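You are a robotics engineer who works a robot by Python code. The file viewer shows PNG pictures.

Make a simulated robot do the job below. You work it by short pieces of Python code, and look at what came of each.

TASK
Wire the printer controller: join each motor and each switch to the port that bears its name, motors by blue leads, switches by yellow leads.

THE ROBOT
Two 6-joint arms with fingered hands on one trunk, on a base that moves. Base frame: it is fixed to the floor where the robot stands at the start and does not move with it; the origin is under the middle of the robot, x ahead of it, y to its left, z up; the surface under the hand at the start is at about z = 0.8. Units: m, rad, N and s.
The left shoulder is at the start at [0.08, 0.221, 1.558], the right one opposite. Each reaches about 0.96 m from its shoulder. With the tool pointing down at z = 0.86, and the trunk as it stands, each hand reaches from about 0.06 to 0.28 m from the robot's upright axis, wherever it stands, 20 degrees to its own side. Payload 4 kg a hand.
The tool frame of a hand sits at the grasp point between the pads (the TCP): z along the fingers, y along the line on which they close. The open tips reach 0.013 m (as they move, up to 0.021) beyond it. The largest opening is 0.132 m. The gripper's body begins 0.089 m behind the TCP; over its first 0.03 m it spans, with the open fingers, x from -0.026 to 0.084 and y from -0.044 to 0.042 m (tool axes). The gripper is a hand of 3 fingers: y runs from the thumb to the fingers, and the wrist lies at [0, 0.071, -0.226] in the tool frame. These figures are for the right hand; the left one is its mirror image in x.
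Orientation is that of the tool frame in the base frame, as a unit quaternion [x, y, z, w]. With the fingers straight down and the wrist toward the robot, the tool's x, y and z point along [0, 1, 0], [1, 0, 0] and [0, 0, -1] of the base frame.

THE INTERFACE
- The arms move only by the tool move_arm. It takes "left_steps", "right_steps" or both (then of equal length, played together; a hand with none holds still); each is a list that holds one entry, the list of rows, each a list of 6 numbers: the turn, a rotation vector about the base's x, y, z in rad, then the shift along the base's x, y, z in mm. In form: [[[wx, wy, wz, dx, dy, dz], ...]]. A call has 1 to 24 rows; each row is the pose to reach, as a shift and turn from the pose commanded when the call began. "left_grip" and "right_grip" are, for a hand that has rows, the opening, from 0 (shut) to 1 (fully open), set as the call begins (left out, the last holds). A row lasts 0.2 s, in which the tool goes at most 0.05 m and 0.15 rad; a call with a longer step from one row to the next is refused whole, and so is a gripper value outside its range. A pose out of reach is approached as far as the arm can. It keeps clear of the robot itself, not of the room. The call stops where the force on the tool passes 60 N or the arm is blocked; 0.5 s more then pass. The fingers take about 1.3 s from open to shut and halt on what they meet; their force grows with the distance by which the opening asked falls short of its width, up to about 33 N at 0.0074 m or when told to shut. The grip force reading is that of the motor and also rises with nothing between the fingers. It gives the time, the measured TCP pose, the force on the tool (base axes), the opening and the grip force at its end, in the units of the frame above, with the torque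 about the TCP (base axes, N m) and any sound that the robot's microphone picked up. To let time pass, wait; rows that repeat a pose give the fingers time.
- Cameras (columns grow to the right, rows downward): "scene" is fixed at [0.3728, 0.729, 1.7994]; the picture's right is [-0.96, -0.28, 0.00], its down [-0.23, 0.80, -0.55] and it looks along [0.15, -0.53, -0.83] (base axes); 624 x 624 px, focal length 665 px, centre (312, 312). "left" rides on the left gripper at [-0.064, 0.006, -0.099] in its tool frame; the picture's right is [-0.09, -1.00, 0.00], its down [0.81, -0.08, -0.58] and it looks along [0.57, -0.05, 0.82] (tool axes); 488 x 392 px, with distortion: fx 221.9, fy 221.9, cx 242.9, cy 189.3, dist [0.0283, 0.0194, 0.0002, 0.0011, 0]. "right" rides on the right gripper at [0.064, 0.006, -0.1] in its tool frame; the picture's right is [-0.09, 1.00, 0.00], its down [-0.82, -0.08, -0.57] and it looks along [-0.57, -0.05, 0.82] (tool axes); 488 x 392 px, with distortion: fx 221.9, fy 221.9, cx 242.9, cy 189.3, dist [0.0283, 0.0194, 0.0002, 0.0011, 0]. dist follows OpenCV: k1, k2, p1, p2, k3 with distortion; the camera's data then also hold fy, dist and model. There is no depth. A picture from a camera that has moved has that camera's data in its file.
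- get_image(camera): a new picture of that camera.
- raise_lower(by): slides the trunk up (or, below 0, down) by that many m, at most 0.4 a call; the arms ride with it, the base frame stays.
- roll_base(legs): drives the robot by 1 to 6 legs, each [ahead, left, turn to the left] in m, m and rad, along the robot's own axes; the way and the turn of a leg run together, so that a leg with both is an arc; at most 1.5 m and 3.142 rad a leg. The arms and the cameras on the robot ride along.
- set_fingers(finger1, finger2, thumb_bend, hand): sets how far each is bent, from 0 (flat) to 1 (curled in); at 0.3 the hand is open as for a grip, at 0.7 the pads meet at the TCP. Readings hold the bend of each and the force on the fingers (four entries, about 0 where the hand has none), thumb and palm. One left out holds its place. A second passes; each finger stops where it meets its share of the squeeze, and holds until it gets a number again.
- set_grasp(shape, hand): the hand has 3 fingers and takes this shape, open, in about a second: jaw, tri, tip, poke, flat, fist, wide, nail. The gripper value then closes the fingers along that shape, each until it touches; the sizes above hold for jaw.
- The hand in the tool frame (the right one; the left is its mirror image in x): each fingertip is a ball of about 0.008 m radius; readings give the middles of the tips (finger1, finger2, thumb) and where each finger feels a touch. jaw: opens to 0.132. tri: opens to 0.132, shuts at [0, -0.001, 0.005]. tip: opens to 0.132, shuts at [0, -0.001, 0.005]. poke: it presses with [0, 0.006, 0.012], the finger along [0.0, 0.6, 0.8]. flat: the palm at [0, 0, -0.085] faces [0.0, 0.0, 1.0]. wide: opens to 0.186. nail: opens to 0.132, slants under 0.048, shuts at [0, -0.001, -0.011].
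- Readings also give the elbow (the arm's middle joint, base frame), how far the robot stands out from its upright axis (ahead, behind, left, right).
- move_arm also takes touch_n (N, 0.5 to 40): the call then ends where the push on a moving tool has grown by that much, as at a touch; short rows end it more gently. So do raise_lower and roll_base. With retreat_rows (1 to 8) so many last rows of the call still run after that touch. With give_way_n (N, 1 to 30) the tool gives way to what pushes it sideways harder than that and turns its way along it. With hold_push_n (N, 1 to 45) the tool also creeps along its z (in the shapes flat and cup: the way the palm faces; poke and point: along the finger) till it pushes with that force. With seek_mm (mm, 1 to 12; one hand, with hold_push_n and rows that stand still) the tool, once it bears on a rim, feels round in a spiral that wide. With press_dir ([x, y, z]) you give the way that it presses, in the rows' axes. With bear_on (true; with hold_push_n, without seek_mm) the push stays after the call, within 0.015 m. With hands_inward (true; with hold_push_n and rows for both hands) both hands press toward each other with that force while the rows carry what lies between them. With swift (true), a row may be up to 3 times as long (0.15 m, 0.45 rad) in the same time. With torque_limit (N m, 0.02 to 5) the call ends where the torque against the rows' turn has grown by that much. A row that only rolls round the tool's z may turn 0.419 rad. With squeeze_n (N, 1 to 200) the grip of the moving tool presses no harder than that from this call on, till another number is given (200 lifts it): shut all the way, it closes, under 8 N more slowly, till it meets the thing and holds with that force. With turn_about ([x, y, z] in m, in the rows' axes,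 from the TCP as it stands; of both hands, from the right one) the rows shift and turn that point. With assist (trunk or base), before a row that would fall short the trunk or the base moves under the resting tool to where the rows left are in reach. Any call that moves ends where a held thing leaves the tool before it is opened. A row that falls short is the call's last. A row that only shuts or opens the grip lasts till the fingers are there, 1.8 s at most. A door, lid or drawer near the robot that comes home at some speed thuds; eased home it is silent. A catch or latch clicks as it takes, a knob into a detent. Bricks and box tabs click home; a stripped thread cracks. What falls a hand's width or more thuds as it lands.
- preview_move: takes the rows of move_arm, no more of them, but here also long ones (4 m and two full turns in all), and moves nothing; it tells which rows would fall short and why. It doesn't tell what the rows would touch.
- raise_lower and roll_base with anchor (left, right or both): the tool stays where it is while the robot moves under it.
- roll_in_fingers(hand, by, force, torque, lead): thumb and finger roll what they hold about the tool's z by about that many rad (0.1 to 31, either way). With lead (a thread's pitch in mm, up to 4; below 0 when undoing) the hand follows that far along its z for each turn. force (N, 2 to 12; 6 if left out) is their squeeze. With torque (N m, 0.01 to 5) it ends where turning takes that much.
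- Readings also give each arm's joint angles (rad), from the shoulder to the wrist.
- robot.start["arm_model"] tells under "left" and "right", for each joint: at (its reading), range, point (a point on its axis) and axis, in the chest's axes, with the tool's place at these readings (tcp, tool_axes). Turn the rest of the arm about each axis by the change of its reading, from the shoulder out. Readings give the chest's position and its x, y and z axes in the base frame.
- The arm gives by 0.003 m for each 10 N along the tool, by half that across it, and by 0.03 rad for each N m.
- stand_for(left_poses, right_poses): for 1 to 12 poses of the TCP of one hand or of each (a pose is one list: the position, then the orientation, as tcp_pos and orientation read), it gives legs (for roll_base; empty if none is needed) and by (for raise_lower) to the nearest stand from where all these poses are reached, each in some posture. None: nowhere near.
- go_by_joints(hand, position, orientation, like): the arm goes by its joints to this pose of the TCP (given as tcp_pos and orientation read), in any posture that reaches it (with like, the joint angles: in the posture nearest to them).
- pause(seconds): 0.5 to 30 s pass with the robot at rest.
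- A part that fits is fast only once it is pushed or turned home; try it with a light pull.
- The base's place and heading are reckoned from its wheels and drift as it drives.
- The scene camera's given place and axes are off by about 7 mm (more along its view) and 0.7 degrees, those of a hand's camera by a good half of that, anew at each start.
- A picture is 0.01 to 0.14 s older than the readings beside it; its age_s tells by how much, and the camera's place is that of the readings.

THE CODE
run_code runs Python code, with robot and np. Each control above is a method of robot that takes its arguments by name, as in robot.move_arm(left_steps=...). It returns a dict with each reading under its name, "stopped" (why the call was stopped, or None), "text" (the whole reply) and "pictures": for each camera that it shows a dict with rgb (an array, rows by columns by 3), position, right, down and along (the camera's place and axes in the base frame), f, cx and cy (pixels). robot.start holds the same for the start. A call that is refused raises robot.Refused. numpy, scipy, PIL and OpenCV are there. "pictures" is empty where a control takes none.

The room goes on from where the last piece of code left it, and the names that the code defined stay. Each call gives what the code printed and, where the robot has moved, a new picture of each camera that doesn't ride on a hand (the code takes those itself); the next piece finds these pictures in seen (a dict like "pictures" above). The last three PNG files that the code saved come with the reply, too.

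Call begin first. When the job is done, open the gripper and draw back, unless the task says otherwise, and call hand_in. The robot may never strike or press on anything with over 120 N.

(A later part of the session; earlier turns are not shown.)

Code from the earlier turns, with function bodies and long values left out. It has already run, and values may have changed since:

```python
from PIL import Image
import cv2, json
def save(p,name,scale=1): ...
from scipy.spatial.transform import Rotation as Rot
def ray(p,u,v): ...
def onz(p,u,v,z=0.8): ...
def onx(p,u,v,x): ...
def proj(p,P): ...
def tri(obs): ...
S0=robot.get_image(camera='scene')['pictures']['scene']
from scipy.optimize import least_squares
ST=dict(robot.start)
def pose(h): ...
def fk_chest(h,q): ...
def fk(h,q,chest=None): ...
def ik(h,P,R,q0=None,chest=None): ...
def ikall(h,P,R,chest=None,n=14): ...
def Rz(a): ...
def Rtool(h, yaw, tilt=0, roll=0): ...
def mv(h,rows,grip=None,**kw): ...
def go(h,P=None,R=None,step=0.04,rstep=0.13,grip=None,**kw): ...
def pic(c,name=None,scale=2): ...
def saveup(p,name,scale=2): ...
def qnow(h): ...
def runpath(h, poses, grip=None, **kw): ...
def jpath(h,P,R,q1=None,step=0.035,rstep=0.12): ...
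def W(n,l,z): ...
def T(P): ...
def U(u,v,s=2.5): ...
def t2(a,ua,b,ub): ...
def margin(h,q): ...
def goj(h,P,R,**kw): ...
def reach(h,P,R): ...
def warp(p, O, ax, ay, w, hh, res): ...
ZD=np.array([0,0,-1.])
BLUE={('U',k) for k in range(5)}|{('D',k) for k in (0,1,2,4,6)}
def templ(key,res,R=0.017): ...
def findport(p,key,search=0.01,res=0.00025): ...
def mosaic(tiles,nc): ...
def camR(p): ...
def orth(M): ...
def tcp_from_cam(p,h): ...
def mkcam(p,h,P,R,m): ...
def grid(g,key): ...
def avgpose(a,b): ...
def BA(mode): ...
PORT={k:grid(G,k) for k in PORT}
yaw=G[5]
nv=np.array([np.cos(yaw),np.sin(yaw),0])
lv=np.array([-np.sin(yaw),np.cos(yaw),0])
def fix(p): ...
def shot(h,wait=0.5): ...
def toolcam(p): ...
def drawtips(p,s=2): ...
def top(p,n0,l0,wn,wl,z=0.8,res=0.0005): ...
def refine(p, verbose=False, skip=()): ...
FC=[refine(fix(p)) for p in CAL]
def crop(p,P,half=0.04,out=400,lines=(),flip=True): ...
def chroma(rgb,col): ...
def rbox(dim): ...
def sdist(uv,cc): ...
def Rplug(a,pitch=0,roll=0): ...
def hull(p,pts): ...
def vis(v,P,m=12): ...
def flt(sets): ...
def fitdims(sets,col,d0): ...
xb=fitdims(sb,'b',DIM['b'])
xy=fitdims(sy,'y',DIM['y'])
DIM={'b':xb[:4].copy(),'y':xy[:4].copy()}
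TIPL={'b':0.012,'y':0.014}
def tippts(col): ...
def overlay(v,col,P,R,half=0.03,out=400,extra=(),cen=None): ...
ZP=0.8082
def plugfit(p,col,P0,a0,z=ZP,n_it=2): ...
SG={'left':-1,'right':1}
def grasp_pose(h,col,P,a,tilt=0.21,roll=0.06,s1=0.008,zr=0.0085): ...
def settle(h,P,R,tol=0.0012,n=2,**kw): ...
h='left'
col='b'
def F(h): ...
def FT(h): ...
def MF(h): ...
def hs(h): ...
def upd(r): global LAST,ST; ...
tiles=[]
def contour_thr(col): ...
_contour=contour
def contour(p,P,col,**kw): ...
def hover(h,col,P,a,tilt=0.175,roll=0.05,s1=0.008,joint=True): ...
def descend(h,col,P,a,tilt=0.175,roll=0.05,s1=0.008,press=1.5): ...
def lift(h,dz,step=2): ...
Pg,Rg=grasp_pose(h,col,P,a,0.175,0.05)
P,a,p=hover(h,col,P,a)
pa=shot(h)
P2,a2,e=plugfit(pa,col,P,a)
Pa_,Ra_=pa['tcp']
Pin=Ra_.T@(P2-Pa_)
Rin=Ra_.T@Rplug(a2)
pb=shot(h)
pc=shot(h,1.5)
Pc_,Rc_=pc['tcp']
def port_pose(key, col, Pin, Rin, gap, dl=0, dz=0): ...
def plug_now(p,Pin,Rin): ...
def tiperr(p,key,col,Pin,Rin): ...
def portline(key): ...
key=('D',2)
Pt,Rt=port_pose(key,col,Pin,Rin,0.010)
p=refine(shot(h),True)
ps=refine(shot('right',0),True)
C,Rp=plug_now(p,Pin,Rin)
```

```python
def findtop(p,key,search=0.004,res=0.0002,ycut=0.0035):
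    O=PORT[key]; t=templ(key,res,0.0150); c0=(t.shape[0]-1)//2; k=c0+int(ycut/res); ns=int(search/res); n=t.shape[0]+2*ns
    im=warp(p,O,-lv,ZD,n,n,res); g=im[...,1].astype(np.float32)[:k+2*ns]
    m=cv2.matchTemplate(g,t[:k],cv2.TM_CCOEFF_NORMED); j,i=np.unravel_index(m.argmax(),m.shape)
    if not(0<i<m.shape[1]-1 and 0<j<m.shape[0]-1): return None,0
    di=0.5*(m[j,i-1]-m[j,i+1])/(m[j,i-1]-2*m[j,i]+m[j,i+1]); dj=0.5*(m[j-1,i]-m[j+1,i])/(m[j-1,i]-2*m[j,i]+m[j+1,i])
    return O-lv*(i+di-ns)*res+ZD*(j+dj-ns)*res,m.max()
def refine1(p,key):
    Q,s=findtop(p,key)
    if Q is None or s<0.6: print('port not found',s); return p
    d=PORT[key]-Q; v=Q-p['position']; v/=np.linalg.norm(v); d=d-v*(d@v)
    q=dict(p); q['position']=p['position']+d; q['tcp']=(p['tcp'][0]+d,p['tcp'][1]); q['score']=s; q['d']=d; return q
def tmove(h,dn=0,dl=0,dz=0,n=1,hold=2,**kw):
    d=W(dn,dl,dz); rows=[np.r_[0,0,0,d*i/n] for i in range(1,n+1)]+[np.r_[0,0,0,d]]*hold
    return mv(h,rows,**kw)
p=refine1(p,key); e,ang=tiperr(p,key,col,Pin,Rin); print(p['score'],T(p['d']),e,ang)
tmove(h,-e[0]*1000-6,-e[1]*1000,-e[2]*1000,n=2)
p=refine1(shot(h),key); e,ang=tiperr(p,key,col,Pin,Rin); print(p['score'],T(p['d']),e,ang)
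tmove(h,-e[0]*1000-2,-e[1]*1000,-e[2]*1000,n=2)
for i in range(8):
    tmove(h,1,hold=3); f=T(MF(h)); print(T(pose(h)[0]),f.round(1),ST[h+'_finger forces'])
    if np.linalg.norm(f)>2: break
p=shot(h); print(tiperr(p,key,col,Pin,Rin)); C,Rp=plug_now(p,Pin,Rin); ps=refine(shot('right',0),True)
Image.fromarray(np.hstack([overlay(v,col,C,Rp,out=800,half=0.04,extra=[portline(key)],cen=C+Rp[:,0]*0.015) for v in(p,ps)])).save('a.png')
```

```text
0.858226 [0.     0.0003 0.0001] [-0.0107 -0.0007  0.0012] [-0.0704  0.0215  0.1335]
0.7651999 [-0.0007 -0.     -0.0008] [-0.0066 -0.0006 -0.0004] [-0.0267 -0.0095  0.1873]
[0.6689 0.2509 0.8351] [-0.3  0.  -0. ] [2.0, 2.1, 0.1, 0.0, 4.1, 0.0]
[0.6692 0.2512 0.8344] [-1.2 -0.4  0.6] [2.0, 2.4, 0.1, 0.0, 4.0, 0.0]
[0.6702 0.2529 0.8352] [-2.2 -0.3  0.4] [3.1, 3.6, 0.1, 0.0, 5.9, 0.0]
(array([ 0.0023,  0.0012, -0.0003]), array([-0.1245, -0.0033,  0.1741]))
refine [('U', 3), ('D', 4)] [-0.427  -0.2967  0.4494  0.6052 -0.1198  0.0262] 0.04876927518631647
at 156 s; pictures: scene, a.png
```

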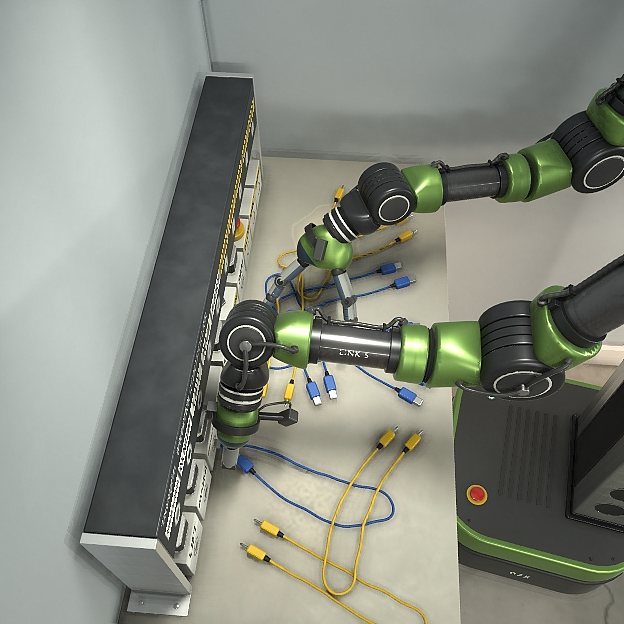

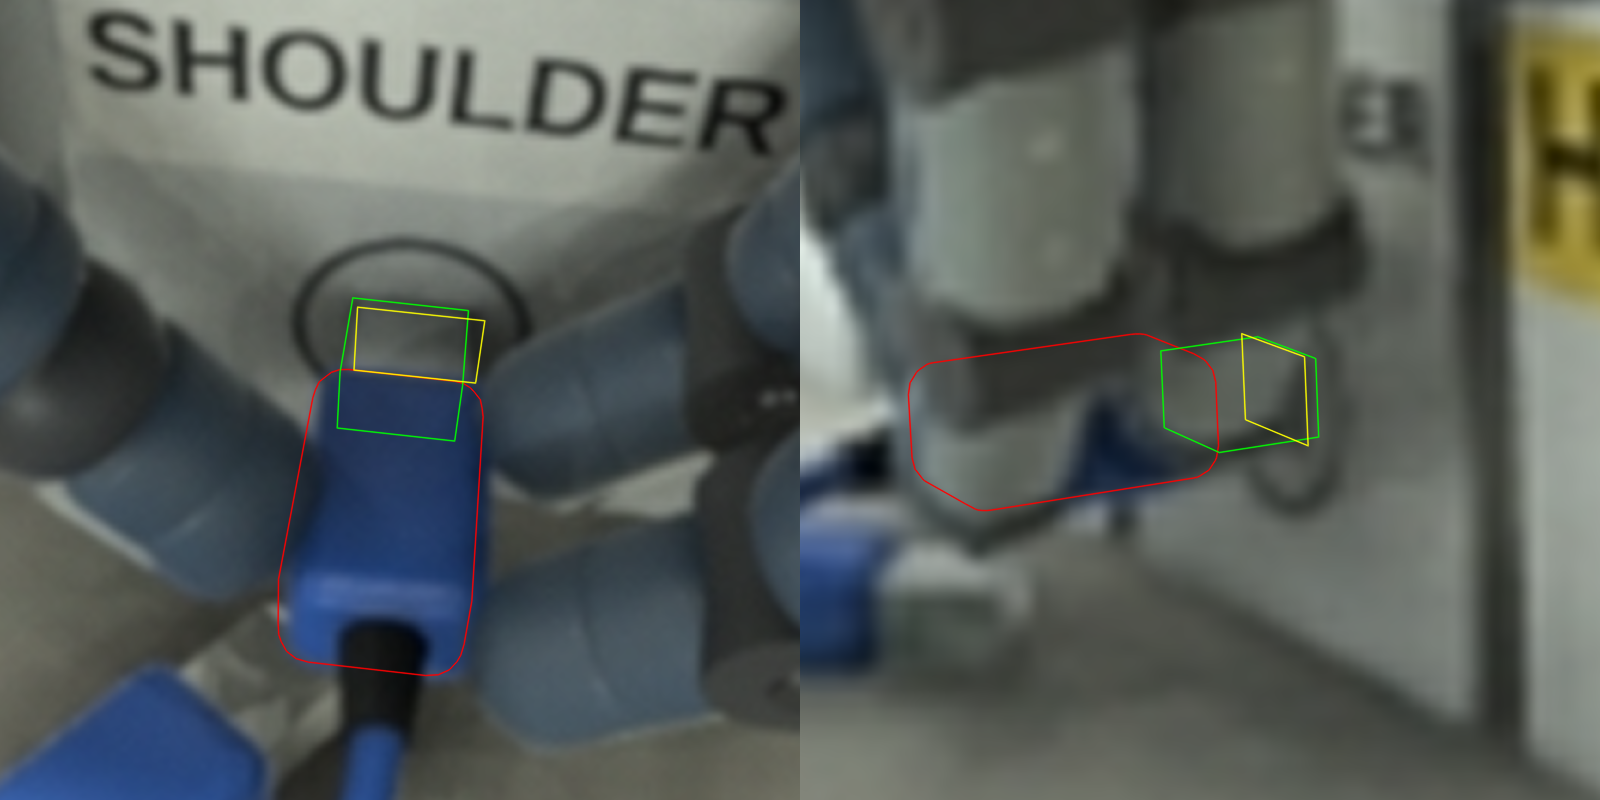

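```python
for i in range(7):
    tmove(h,1,hold=3); f=T(MF(h)); print(T(pose(h)[0]),f.round(1),ST[h+'_finger forces'],ST[h+'_torque'])
    if np.linalg.norm(f)>5.5: break
hs(h)
p=shot(h); print(tiperr(p,key,col,Pin,Rin)); C,Rp=plug_now(p,Pin,Rin); ps=refine(shot('right',0),True)
Image.fromarray(np.hstack([overlay(v,col,C,Rp,out=800,half=0.04,extra=[portline(key)],cen=C+Rp[:,0]*0.015) for v in(p,ps)])).save('a.png')
```

```text
[0.6703 0.2516 0.8355] [-2.7 -0.4 -0.1] [2.9, 3.4, 0.0, 0.0, 5.8, 0.1] [0.01, 0.05, -0.03]
[0.6708 0.253  0.8349] [-3.7 -0.2 -0.2] [3.1, 3.4, 0.0, 0.0, 5.9, 0.0] [0.0, 0.01, -0.01]
[0.6712 0.2533 0.8346] [-4.1 -0.3  0.7] [3.3, 3.8, 0.0, 0.1, 6.2, 0.0] [-0.01, -0.02, -0.03]
[0.6731 0.2532 0.8337] [-3.6 -0.5  0.5] [2.9, 3.1, 0.0, 0.1, 5.5, 0.0] [0.01, -0.01, -0.04]
[0.6737 0.2515 0.8355] [-4.4 -0.1  0.7] [3.0, 2.9, 0.0, 0.1, 5.6, 0.0] [-0.02, 0.02, 0.0]
[0.674  0.252  0.8353] [-4.9 -0.3  0.4] [2.9, 3.3, 0.0, 0.1, 5.4, 0.0] [0.0, 0.04, -0.03]
[0.6757 0.2531 0.8351] [-5.5  0.3  0.9] [2.8, 3.0, 0.0, 0.0, 5.8, 0.1] [0.03, 0.04, 0.01]
left tcp [0.6757 0.2531 0.8351] w 0.0121 ff [2.8, 3.0, 0.0, 0.0, 5.8, 0.1] F [-5.5191  0.3214  0.92  ] tips [[-0.0119, 0.014, 0.0052], [0.0121, 0.0132, 0.0046], [0.0002, -0.0159, 0.0032]] bend [0.66, 0.66, 0.66] touch [[-0.0123, 0.0081, 0.005], [0.0109, 0.0076, 0.0045], [-0.0003, -0.0086, 0.0049]] sound []
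(array([ 0.0075,  0.0009, -0.0008]), array([-0.0803,  0.1735,  0.177 ]))
refine [('D', 4)] [-0.0629  0.1644  0.2525  0.1239 -0.1171  0.1082] 0.010714476376335824
at 163 s; pictures: scene, a.png
```

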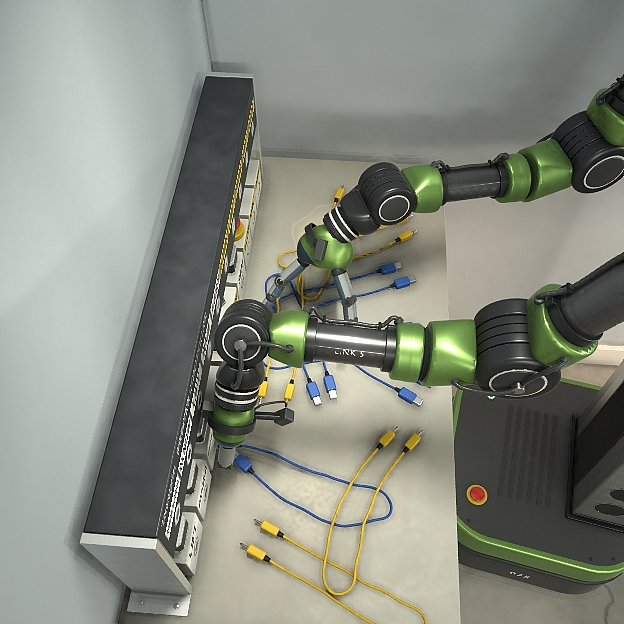

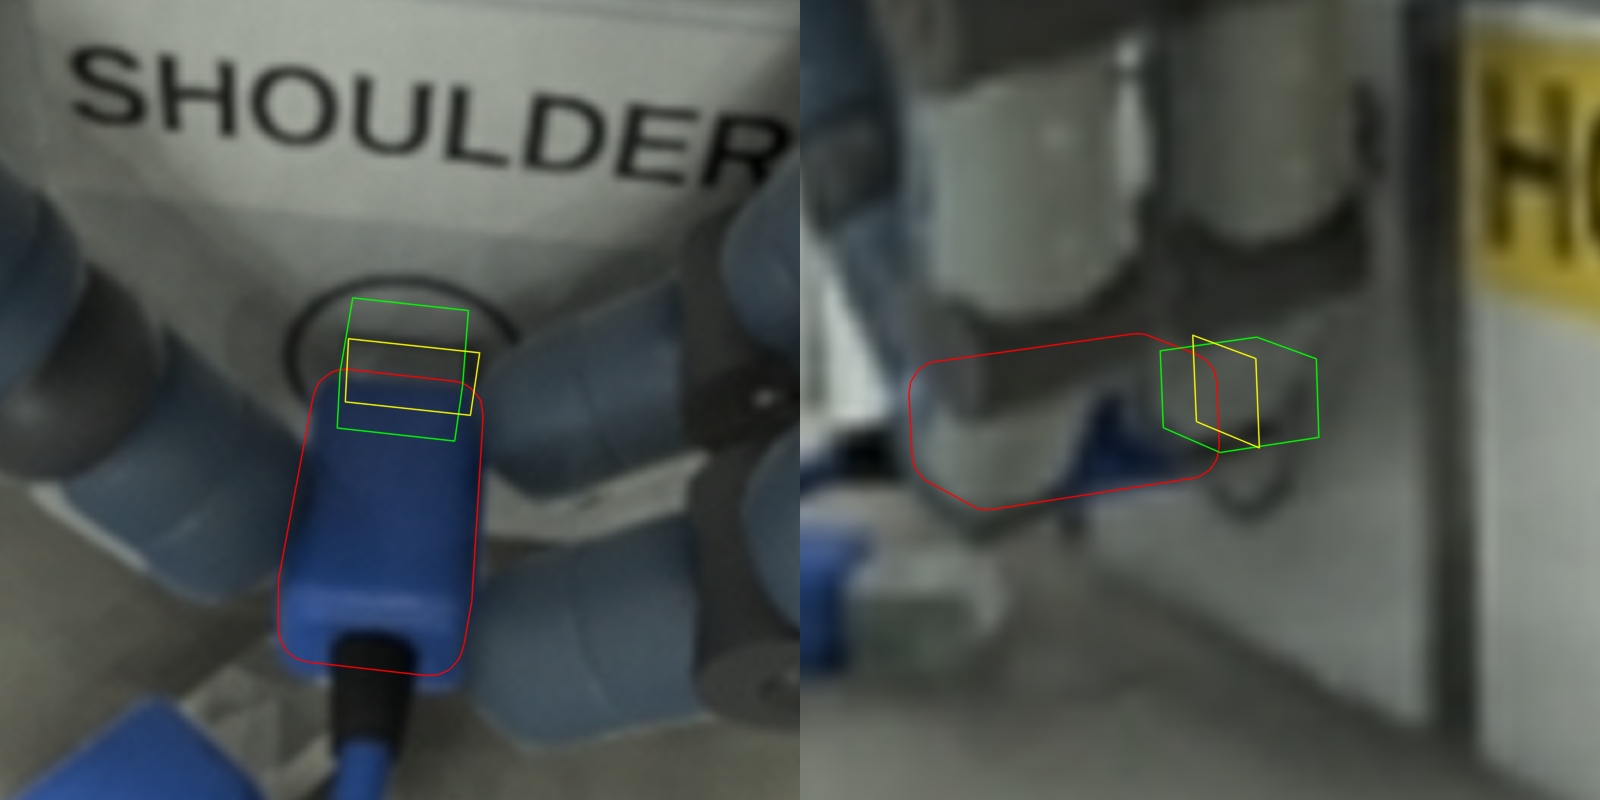

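```python
r=mv(h,[[0]*6]*3,grip=0,squeeze_n=10)
for i in range(12):
    tmove(h,1,hold=3); f=T(MF(h)); print(T(pose(h)[0]),f.round(1),ST[h+'_finger forces'],ST[h+'_torque'],LAST.get(h+'_touch')[1])
    if np.linalg.norm(f)>13: break
hs(h)
p=shot(h); print(tiperr(p,key,col,Pin,Rin)); C,Rp=plug_now(p,Pin,Rin); ps=refine(shot('right',0),True)
Image.fromarray(np.hstack([overlay(v,col,C,Rp,out=800,half=0.04,extra=[portline(key)],cen=C+Rp[:,0]*0.015) for v in(p,ps)])).save('a.png'); saveup(ps,'b.png')
```

```text
[0.6762 0.251  0.8359] [-6.8  0.2  1. ] [5.4, 4.7, 0.0, 0.0, 10.4, 0.0] [0.0, 0.02, 0.02] [0.0113, 0.0084, 0.0049]
[0.6767 0.2513 0.8362] [-7.5 -0.2  1.3] [5.5, 4.9, 0.0, 0.0, 10.3, 0.0] [0.0, 0.07, -0.04] [0.0122, 0.0075, 0.0046]
[0.6765 0.2535 0.8352] [-9.5 -0.3  1.4] [5.5, 5.3, 0.0, 0.0, 10.2, 0.1] [-0.03, 0.03, -0.04] [0.0121, 0.0082, 0.0056]
[0.6769 0.2535 0.8348] [-10.   -0.2   1.3] [5.3, 5.5, 0.0, 0.1, 10.5, 0.0] [-0.01, 0.08, -0.03] [0.0118, 0.008, 0.005]
[0.6801 0.2525 0.834 ] [-9.3 -0.2  1.2] [4.7, 7.0, 0.1, 0.0, 9.7, 0.1] [0.0, 0.04, -0.02] [0.0128, 0.0087, 0.0046]
[0.6801 0.2524 0.8341] [-10.   -0.1  -0. ] [4.5, 7.3, 0.0, 0.0, 9.8, 0.0] [-0.01, 0.04, -0.01] [0.0136, 0.0088, 0.0055]
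[0.6802 0.2524 0.8341] [-10.2  -0.    0.2] [4.5, 7.3, 0.0, 0.0, 9.9, 0.0] [-0.04, 0.04, -0.03] [0.0139, 0.0093, 0.0053]
[0.6804 0.2525 0.8342] [-12.6   0.3   1.4] [4.6, 9.4, 0.0, 0.0, 9.8, 0.0] [-0.01, 0.05, -0.05] [0.0136, 0.0102, 0.0063]
[0.6805 0.2524 0.8342] [-16.8   0.    2.3] [4.8, 13.0, 0.0, 0.0, 9.7, 0.1] [-0.03, 0.04, -0.14] [0.0156, 0.0104, 0.0084]
left tcp [0.6805 0.2524 0.8342] w 0.0135 ff [4.8, 13.0, 0.0, 0.0, 9.7, 0.1] F [-16.7606   0.0155   2.32  ] tips [[-0.0118, 0.0144, 0.0037], [0.0116, 0.0133, 0.0053], [0.0008, -0.016, 0.0037]] bend [0.67, 0.67, 0.66] touch [[-0.012, 0.0083, 0.004], [0.0156, 0.0104, 0.0084], [0.0003, -0.0086, 0.0048]] sound []
(array([ 0.0129,  0.0008, -0.0018]), array([-0.2988,  0.6367,  0.1811]))
refine [('D', 4)] [ 0.1504 -0.0222  0.1935  0.056  -0.1435 -0.0603] 0.00813498995890427
at 173 s; pictures: scene, a.png, b.png
```

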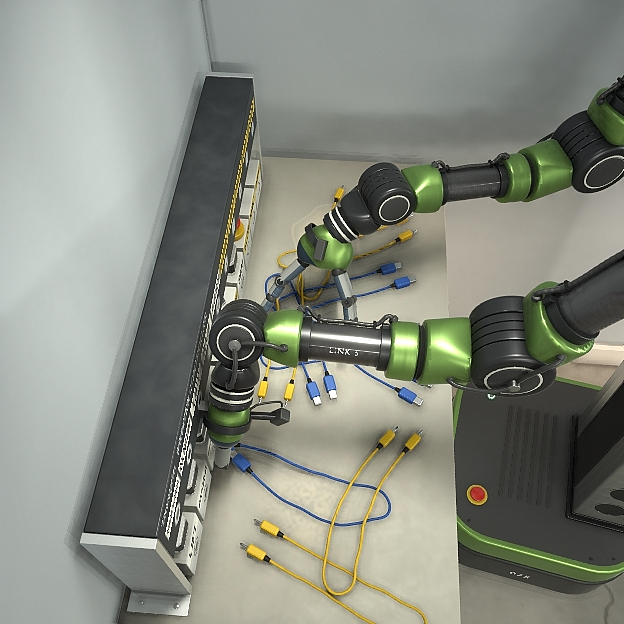

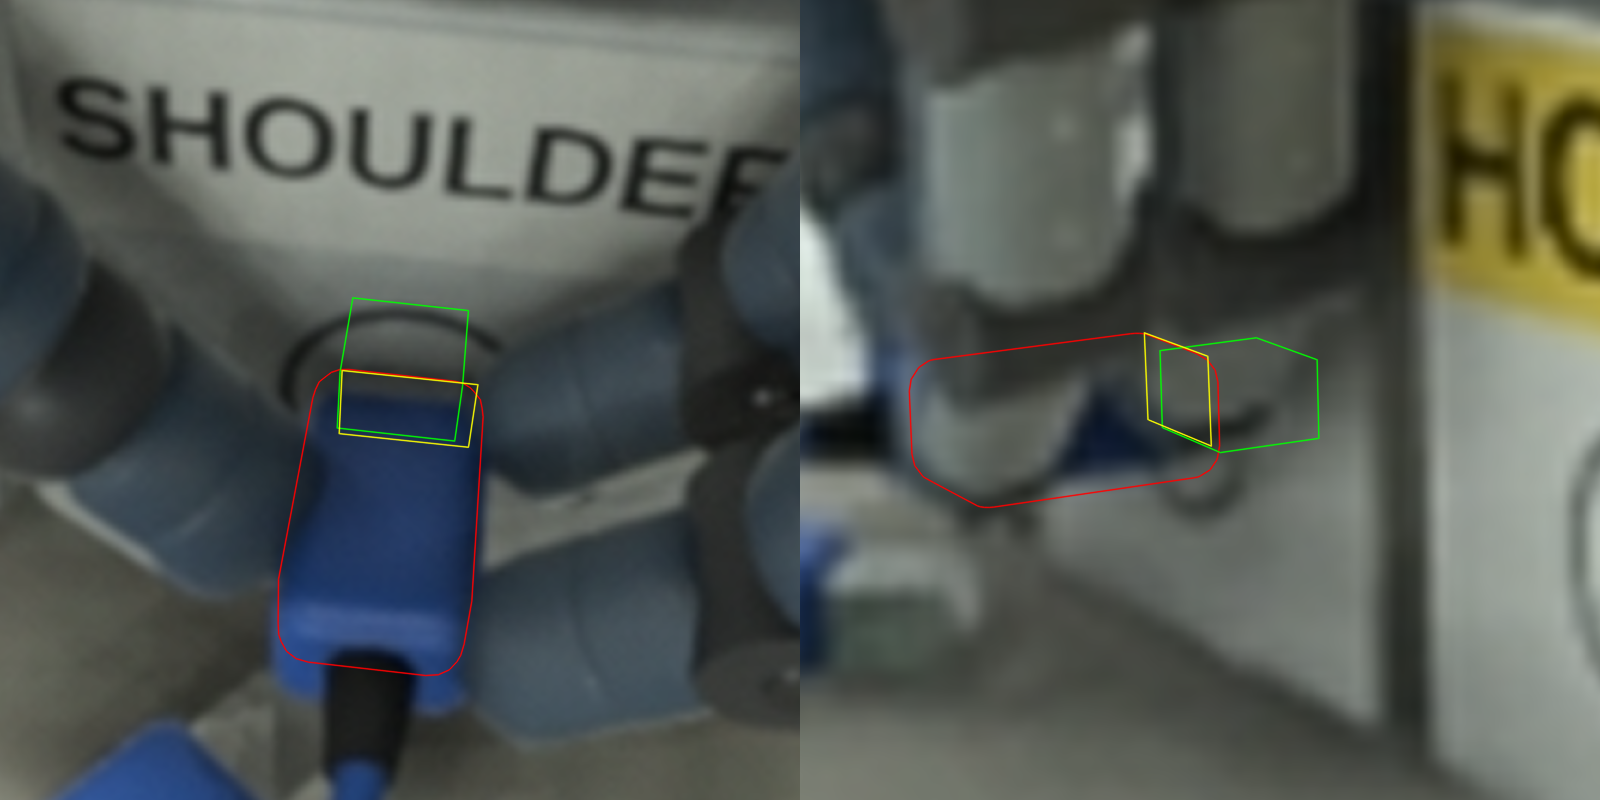

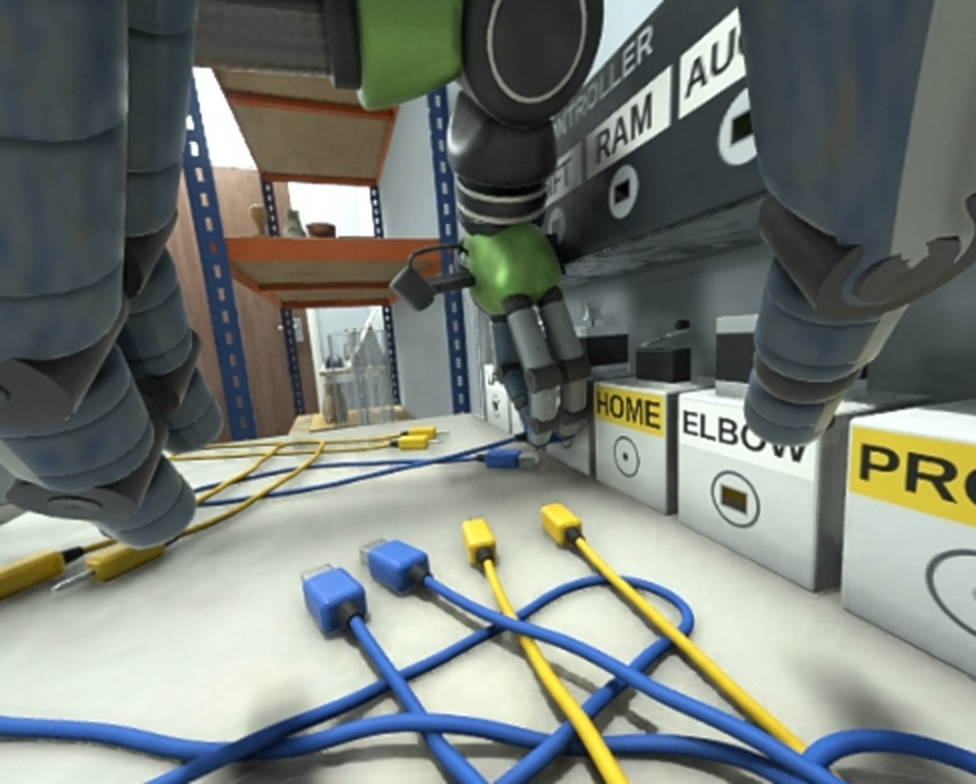

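```python
tmove(h,-3,hold=2); print(T(MF(h)))
r=mv(h,[[0]*6]*4,grip=0.026/0.132); hs(h)
tmove(h,-10,0,0,n=3,hold=0); tmove(h,-3,0,25,n=3,hold=0)
def seated(p,key,col,gap0=0.002):
    # fit the gap between body and face
    pts0=rbox(DIM[col]); C=PORT[key]-nv*(0.014+gap0); cc=contour(p,C,col)
    def f(x): return np.r_[sdist(proj(p,pts0@Rplug(yaw+x[2]).T+PORT[key]-nv*(0.014+x[0])+lv*x[1]),cc),x[2]*10]
    x=np.array([gap0,0,0])
    for fs,ls in[(1,'soft_l1'),(0.3,'cauchy')]:
        s=least_squares(f,x,x_scale=[1e-3,1e-3,0.05],loss=ls,f_scale=fs); x=s.x
    return x,np.median(abs(s.fun)),PORT[key]-nv*(0.014+x[0])+lv*x[1],Rplug(yaw+x[2])
p=refine(shot(h),True); x,e,C,Rp=seated(p,key,col); print(x,e)
r=go('right',W(0.59,0.12,0.87),Rtool('right',yaw+1.3,0.8),grip=0.3)
ps=refine(shot('right'),True); x2,e,C2,Rp2=seated(ps,key,col); print(x2,e)
Image.fromarray(np.hstack([overlay(p,col,C,Rp,out=800,half=0.035,extra=[portline(key)]),crop(ps,C,0.035,800)])).save('a.png')
```

```text
[-12.4916  -0.7675   0.92  ]
left tcp [0.6794 0.2543 0.8352] w 0.0263 ff [0.1, 1.0, 0.0, 0.0, 0.1, 0.0] F [-0.9802 -0.0655  0.31  ] tips [[-0.0123, 0.02, 0.0049], [0.0118, 0.0226, 0.006], [0.0, -0.0216, 0.0042]] bend [0.63, 0.61, 0.62] touch [None, [0.018, 0.0219, 0.0065], None] sound []
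[0.0031 0.0021 0.0014] 0.3012943154154186
refine [('D', 3)] [-0.0352  0.0892  0.1908  0.0816 -0.077   0.0514] 0.007931370058855691
[ 0.0016  0.0012 -0.3469] 0.4164659791704537
at 181 s; pictures: scene, a.png
```

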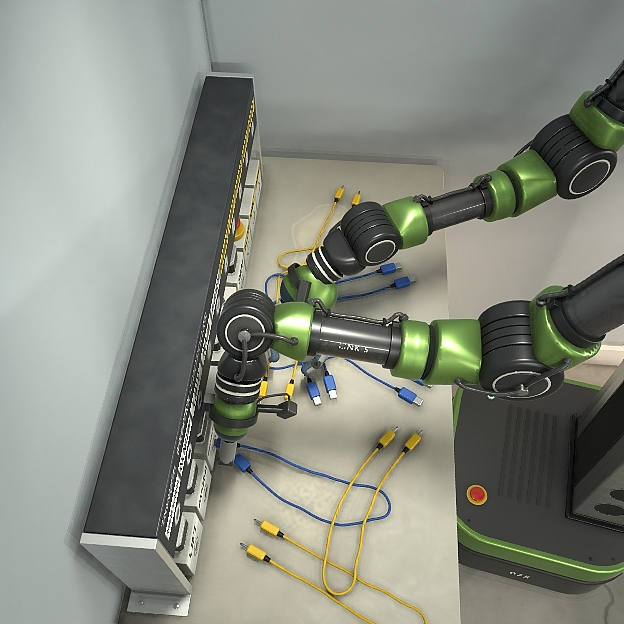

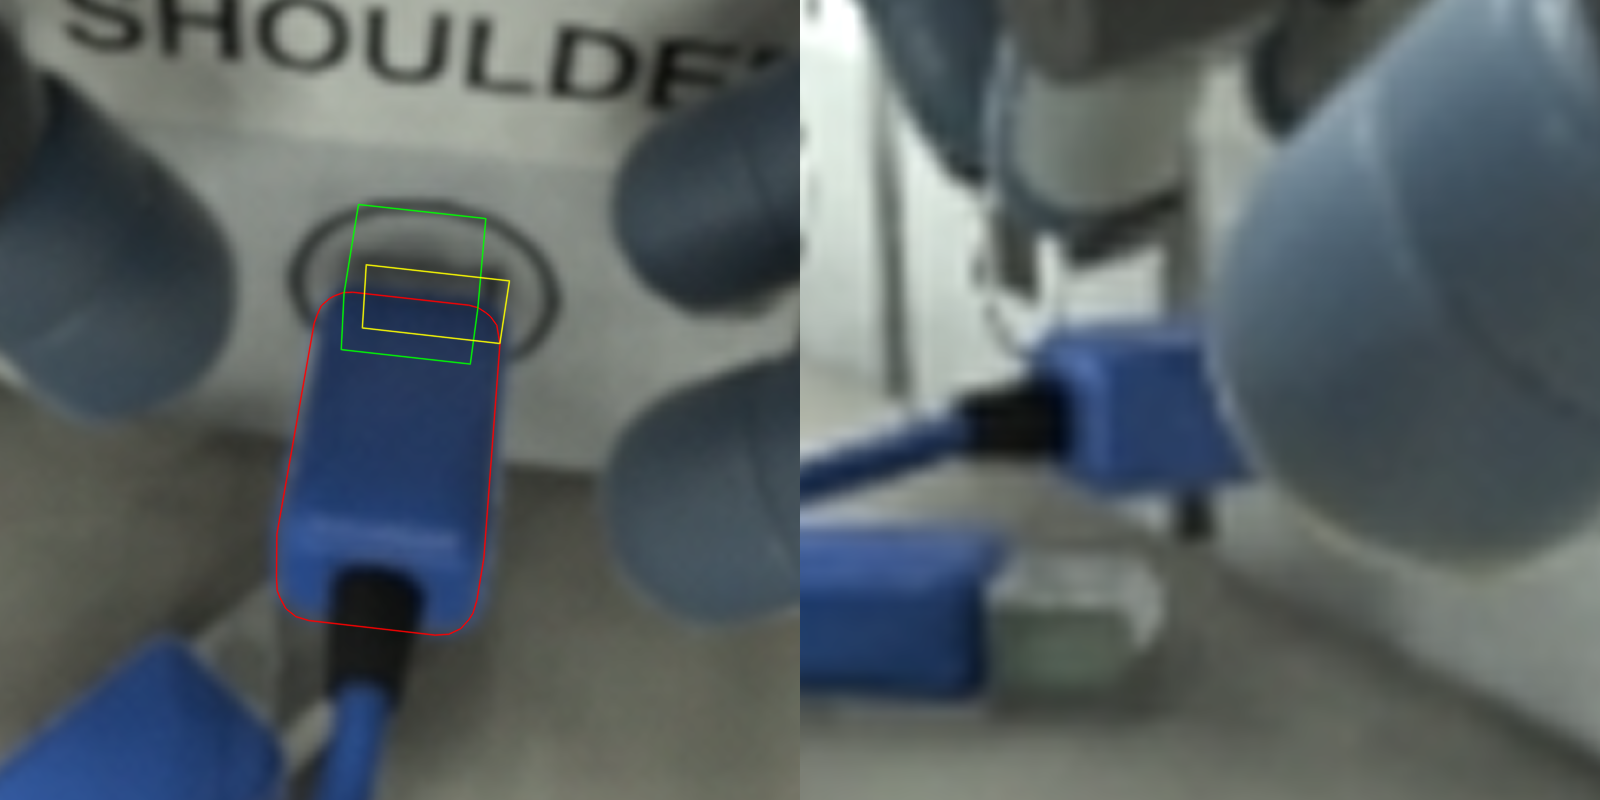

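```python
r=go('right',W(0.585,0.09,0.875),Rtool('right',yaw+1.3,0.8),grip=1)
def refine1(p,key,ycut=0.0035):
    Q,s=findtop(p,key,ycut=ycut)
    if Q is None or s<0.55: print('port not found',s); return p
    d=PORT[key]-Q; v=Q-p['position']; v/=np.linalg.norm(v); d=d-v*(d@v)
    q=dict(p); q['position']=p['position']+d; q['tcp']=(p['tcp'][0]+d,p['tcp'][1]); q['score']=s; q['d']=d; return q
p=refine1(shot(h),key,-0.006); print(p.get('score'),p.get('d')); x,e,C,Rp=seated(p,key,col); print(x,e)
def regrip_pose(h,col,C,s1,tilt=0.2,roll=0.04):
    R=Rtool(h,0,tilt,SG[h]*roll); w=DIM[col][1]/2+0.008; fx=-0.012*SG[h]
    F1=R@[fx,w-0.001,0.005];F2=R@[-fx,w-0.001,0.005];Th=R@[0,-w-0.001,0.0037]
    m=((F1+F2)/2+Th)/2
    t=np.array([0.014-s1-F1[0],-m[1],-m[2]])
    return C+Rz(yaw)@t,Rz(yaw)@R
Pg,Rg=regrip_pose(h,col,C,0.0115)
r=go(h,Pg+[0,0,0.015],Rg,step=0.008); r=go(h,Pg,Rg,step=0.004)
p=refine1(shot(h),key,-0.006); d=T(Pg-p['tcp'][0])*1000; print(d); tmove(h,*d)
r=mv(h,[[0]*6]*6,grip=0,squeeze_n=20); hs(h)
for i in range(12):
    tmove(h,1,hold=2); f=T(MF(h)); print(T(pose(h)[0]),f.round(1),ST[h+'_finger forces'],ST[h+'_torque'],LAST.get(h+'_touch'))
    if np.linalg.norm(f)>20: break
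p=refine1(shot(h),key,-0.006); x,e,C,Rp=seated(p,key,col); print(x,e)
ps=refine(shot('right'),True)
Image.fromarray(np.hstack([overlay(p,col,C,Rp,out=800,half=0.035,extra=[portline(key)]),crop(ps,C,0.035,800)])).save('a.png')
```

```text
0.75849694 [ 0.     -0.0011 -0.0002]
[ 0.0034  0.0009 -0.0017] 0.35509220412137665
[-0.844   0.1354  0.3179]
left tcp [0.6695 0.2523 0.8304] w 0.0128 ff [5.4, 6.8, 0.0, 0.0, 11.6, 0.0] F [-0.2804 -0.2922  0.18  ] tips [[-0.0121, 0.0078, 0.0039], [0.0119, 0.013, 0.0054], [0.0002, -0.0142, 0.0029]] bend [0.7, 0.67, 0.65] touch [[-0.0086, 0.0044, 0.0027], [0.0125, 0.0075, 0.0051], [0.0004, -0.0086, 0.0022]] sound []
[0.6697 0.2521 0.8301] [-2.8 -0.1 -0. ] [7.6, 9.5, 0.1, 0.1, 16.7, 0.0] [-0.03, 0.02, -0.02] [[-0.0102, 0.0046, 0.0034], [0.0121, 0.0086, 0.005], [-0.0004, -0.0088, 0.0029]]
[0.6698 0.2523 0.8301] [-5.4 -1.1 -0.4] [8.6, 10.5, 0.1, 0.0, 17.3, 0.0] [-0.01, 0.03, -0.03] [[-0.009, 0.0033, 0.0032], [0.012, 0.008, 0.0053], [0.0002, -0.0085, 0.0032]]
[0.67   0.2521 0.8301] [-7.  -1.5  0.4] [9.2, 10.2, 0.0, 0.0, 17.7, 0.0] [-0.01, 0.01, -0.04] [[-0.0089, 0.004, 0.0034], [0.0114, 0.0079, 0.0046], [0.0001, -0.0097, 0.0027]]
[0.6713 0.2524 0.8295] [-10.   -0.4   0.6] [10.0, 10.2, 0.0, 0.0, 18.4, 0.0] [-0.02, 0.0, -0.01] [[-0.0093, 0.004, 0.0027], [0.0125, 0.0083, 0.0051], [-0.0001, -0.0085, 0.0031]]
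[0.6727 0.2521 0.8301] [-9.5 -0.6 -0.1] [10.0, 10.0, 0.1, 0.0, 18.5, 0.0] [-0.04, 0.0, 0.0] [[-0.0086, 0.0041, 0.0029], [0.0112, 0.0076, 0.0048], [0.0004, -0.0092, 0.0034]]
[0.6728 0.2521 0.8301] [-10.2   0.   -0.3] [10.1, 10.0, 0.0, 0.1, 18.3, 0.0] [-0.05, 0.02, -0.01] [[-0.0093, 0.0044, 0.0025], [0.0115, 0.0075, 0.0057], [-0.0004, -0.0094, 0.0031]]
>>> heard: snap
[0.673  0.252  0.8307] [-10.3  -0.9  -0.1] [10.0, 10.2, 0.0, 0.1, 18.4, 0.1] [-0.01, -0.02, -0.03] [[-0.0094, 0.004, 0.0029], [0.012, 0.0088, 0.0055], [-0.0003, -0.0089, 0.0026]]
[0.6738 0.2523 0.8297] [-9.8 -1.1 -0. ] [10.3, 10.9, 0.0, 0.0, 18.1, 0.0] [0.0, 0.02, -0.09] [[-0.0094, 0.0029, 0.0024], [0.0117, 0.0083, 0.0053], [0.0005, -0.0089, 0.003]]
[0.6742 0.2521 0.8298] [-10.3  -1.   -0.1] [10.2, 10.5, 0.0, 0.0, 18.3, 0.0] [-0.03, 0.02, -0.03] [[-0.0093, 0.0051, 0.0036], [0.0119, 0.0076, 0.0047], [0.0, -0.0092, 0.0024]]
[0.6754 0.2524 0.8301] [-12.4  -0.6   0.2] [10.7, 10.5, 0.0, 0.0, 18.6, 0.0] [-0.03, 0.05, -0.05] [[-0.0084, 0.0042, 0.0029], [0.012, 0.008, 0.0053], [0.0004, -0.009, 0.0033]]
[0.6754 0.2524 0.8301] [-12.5  -0.3   0. ] [10.7, 10.5, 0.0, 0.0, 18.7, 0.0] [-0.01, 0.05, -0.03] [[-0.0093, 0.0039, 0.0029], [0.0119, 0.008, 0.0055], [0.0002, -0.0094, 0.0026]]
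[0.6757 0.2526 0.8296] [-15.9  -0.5   0.7] [11.9, 11.0, 0.1, 0.1, 18.8, 0.1] [-0.04, -0.01, -0.1] [[-0.0089, 0.0055, 0.0037], [0.0122, 0.0082, 0.005], [-0.0004, -0.0087, 0.0027]]
[-0.0062  0.0012  0.0799] 1.433090489016621
refine [('U', 3), ('D', 3), ('D', 4)] [-0.1139 -0.842   1.04    1.2483 -0.2926 -0.3071] 0.11091255725872885
at 198 s; pictures: scene, a.png
```

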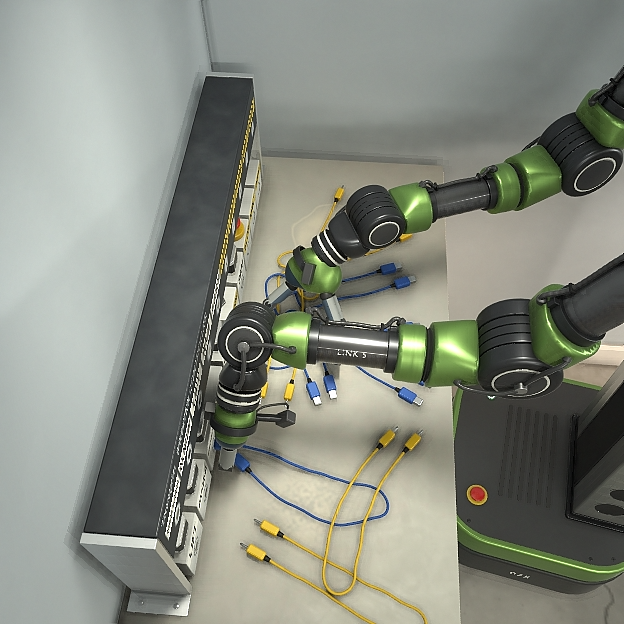

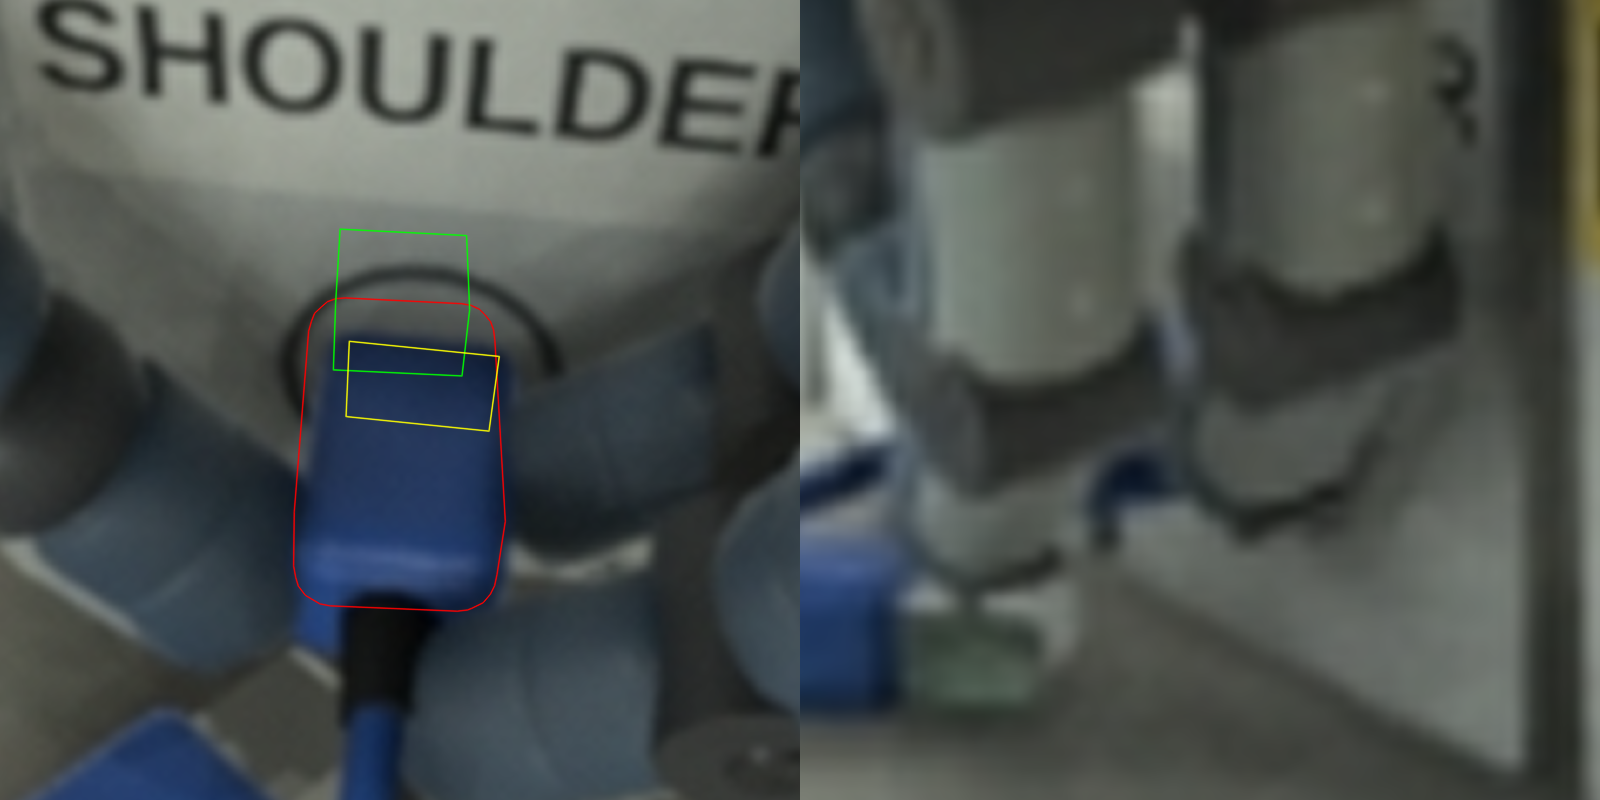

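```python
def release(h,col,key):
    for i in range(5):
        f=T(MF(h))
        if f[0]>-3: break
        tmove(h,-min(4,max(1,-f[0]/4)),hold=2)
    mv(h,[[0]*6]*4,grip=(DIM[col][1]+0.012)/0.132)
    tmove(h,-4,0,22,n=3,hold=0); 
release(h,col,key)
p=refine1(shot(h),key,-0.0075); print(p.get('score'),p.get('d')); x,e,C,Rp=seated(p,key,col,0.0005); print(x,e)
ps=refine(shot('right'),True); print(seated(ps,key,col,0.0005)[:2])
Image.fromarray(np.hstack([overlay(p,col,C,Rp,out=800,half=0.035,extra=[portline(key)]),crop(ps,C,0.035,800)])).save('a.png')
r=go('left',W(0.60,0.33,0.95),Rtool('left',yaw,0.3))
r=go('right',W(0.52,-0.1,0.98),Rtool('right',yaw+0.8,0.6))
```

```text
0.81853503 [-0.0005 -0.0007 -0.0006]
[-0.0022  0.0004  0.0376] 0.968171056228897
refine [('U', 3), ('D', 3), ('D', 4)] [ 0.0308  0.1124  0.2005  0.7242  0.2957 -0.04  ] 0.12441856224143066
(array([-0.0001,  0.0031,  0.1579]), np.float64(0.8654574205481111))
OFF right 0.0062 0.001 time_s: 207.3
left_tcp_pos: [0.5244, 0.4377, 0.95]
left_orientation: [0.985, 0.092, 0.147, -0.012]
left_wrist_force: [0.0, 0.0, 0.2]
left_torque: [-0.03, 0.0, -0.01]
left_width: 0.0293
left_grip_force: 0.2
left_shape: jaw
left_bend: [0.61, 0.61, 0.61]
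left_finger forces: [0.0, 0.0, 0.1, 0.0, 0.0, 0.
at 207 s; pictures: scene, a.png
```

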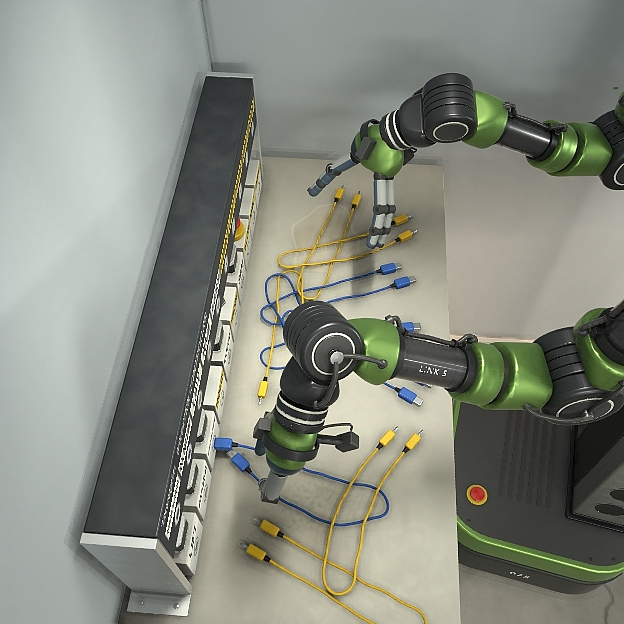

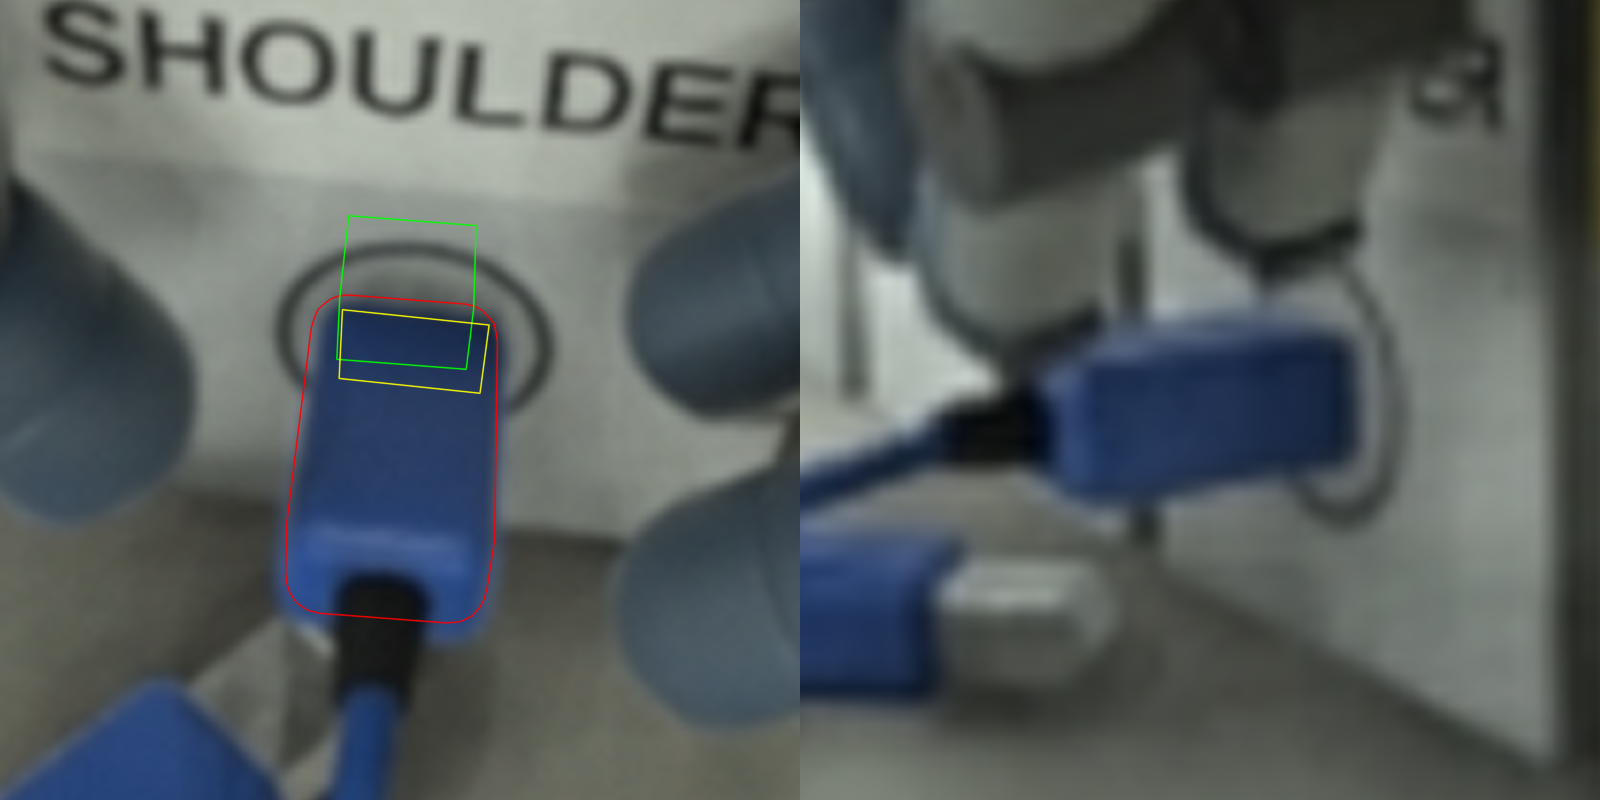

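```python
known=[('b',xb[4:7]),('b',xb[8:11]),('y',xy[4:7]),('y',xy[8:11]),('b',W(0.5544,0.138,ZP))]
pA=FC[8]
for P0 in [W(0.535,-0.29,ZP)]:
    P_,a_,e=plugfit(pA,'y',P0,yaw-1.57); print(T(P_),np.degrees(a_-yaw),e); known.append(('y',P_))
def blobs(p,col):
    c=chroma(p['rgb'],col); c4=cv2.resize(c,None,fx=3,fy=3,interpolation=cv2.INTER_CUBIC)
    m=cv2.morphologyEx((c4>60).astype(np.uint8),cv2.MORPH_OPEN,cv2.getStructuringElement(cv2.MORPH_ELLIPSE,(17,17)))
    n,lab,st,cen=cv2.connectedComponentsWithStats(m); return (cen[1:]+.5)/3-.5
B={c:blobs(S0,c) for c in 'by'}
uvs=[]
for c,P_ in known:
    u=proj(S0,P_)[0]; i=np.argmin(np.linalg.norm(B[c]-u,axis=1)); uvs.append(B[c][i]); print(u,B[c][i])
def scam(p,v):
    q=dict(p); q['position']=p['position']+v[:3]; q['right'],q['down'],q['along']=(Rot.from_rotvec(v[3:]).as_matrix()@camR(p)).T; return q
s=least_squares(lambda v:np.r_[((proj(scam(S0,v),np.array([k[1] for k in known]))-uvs)/0.4).ravel(),v/np.r_[[0.008]*3,[0.01]*3]],np.zeros(6),x_scale=1e-3)
SV=s.x; print(SV,s.fun[:-6]*0.4)
def topview(p,name='top.png',z=0.806,res=0.0007,marks=()):
    n0,l0,wn,wl=0.50,0.06,0.44,1.0
    im=warp(p,W(n0,l0,z),-lv,-nv,int(wl/res),int(wn/res),res).copy(); H,Wd=im.shape[:2]
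    px=lambda n_,l_:(int(round((l0-l_)/res+(Wd-1)/2)),int(round((n0-n_)/res+(H-1)/2)))
    for l_ in np.arange(-0.4,0.55,0.1):
        cv2.putText(im,'%.1f'%l_,(px(0,l_)[0]-12,H-5),0,0.5,(255,0,0),1)
        for n_ in np.arange(0.3,0.71,0.1): cv2.drawMarker(im,px(n_,l_),(255,0,0),cv2.MARKER_CROSS,7,1)
    for n_ in np.arange(0.3,0.71,0.1): cv2.putText(im,'%.1f'%n_,(2,px(n_,0)[1]+4),0,0.5,(255,0,0),1)
    for k in range(10): cv2.putText(im,str(k),(px(0,T(PORT[('D',k)])[1])[0]-5,14),0,0.55,(255,0,255),2)
    if name: Image.fromarray(im).save(name)
    return im
def scene(): return scam(pic('scene'),SV)
def listplugs(p):
    for c in 'by':
        out=[T(onz(p,u,v,ZP))[:2].round(3).tolist() for u,v in blobs(p,c)]
        print(c,[o for o in out if 0.3<o[0]<0.70 and -0.42<o[1]<0.55])
r=go('left',W(0.42,0.47,1.05),Rtool('left',yaw,0.5))
r=go('right',W(0.48,-0.25,1.08),Rtool('right',yaw+0.3,0.7))
sc=scene(); topview(sc); listplugs(sc)
```

```text
[ 0.537  -0.3054  0.8082] -105.30320826952087 0.15338769644252181
[270.1651 443.0376] [273.2816 446.7529]
[257.9331 464.0292] [261.1854 468.0942]
[265.0963 523.2785] [269.3279 527.4459]
[286.4679 388.0167] [288.7732 391.0301]
[309.6042 385.7449] [312.6293 389.1418]
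[338.3919 191.9428] [339.0464 192.7184]
[ 0.0053 -0.0078  0.0001  0.0044 -0.0044 -0.0076] [ 0.0593 -0.0014  0.1074 -0.0677 -0.1898  0.2391  0.3283  0.1037 -0.3254 -0.5178  0.0247  0.2282]
b [[0.434, -0.123], [0.408, -0.093], [0.401, 0.005], [0.389, 0.04], [0.38, 0.102], [0.527, 0.124], [0.554, 0.139], [0.398, 0.136], [0.688, 0.245], [0.656, 0.273]]
y [[0.537, -0.306], [0.502, -0.292], [0.412, -0.246], [0.403, -0.205], [0.637, 0.145], [0.593, 0.146], [0.429, 0.214], [0.389, 0.217], [0.599, 0.37], [0.614, 0.406]]
at 211 s; pictures: scene, top.png
```

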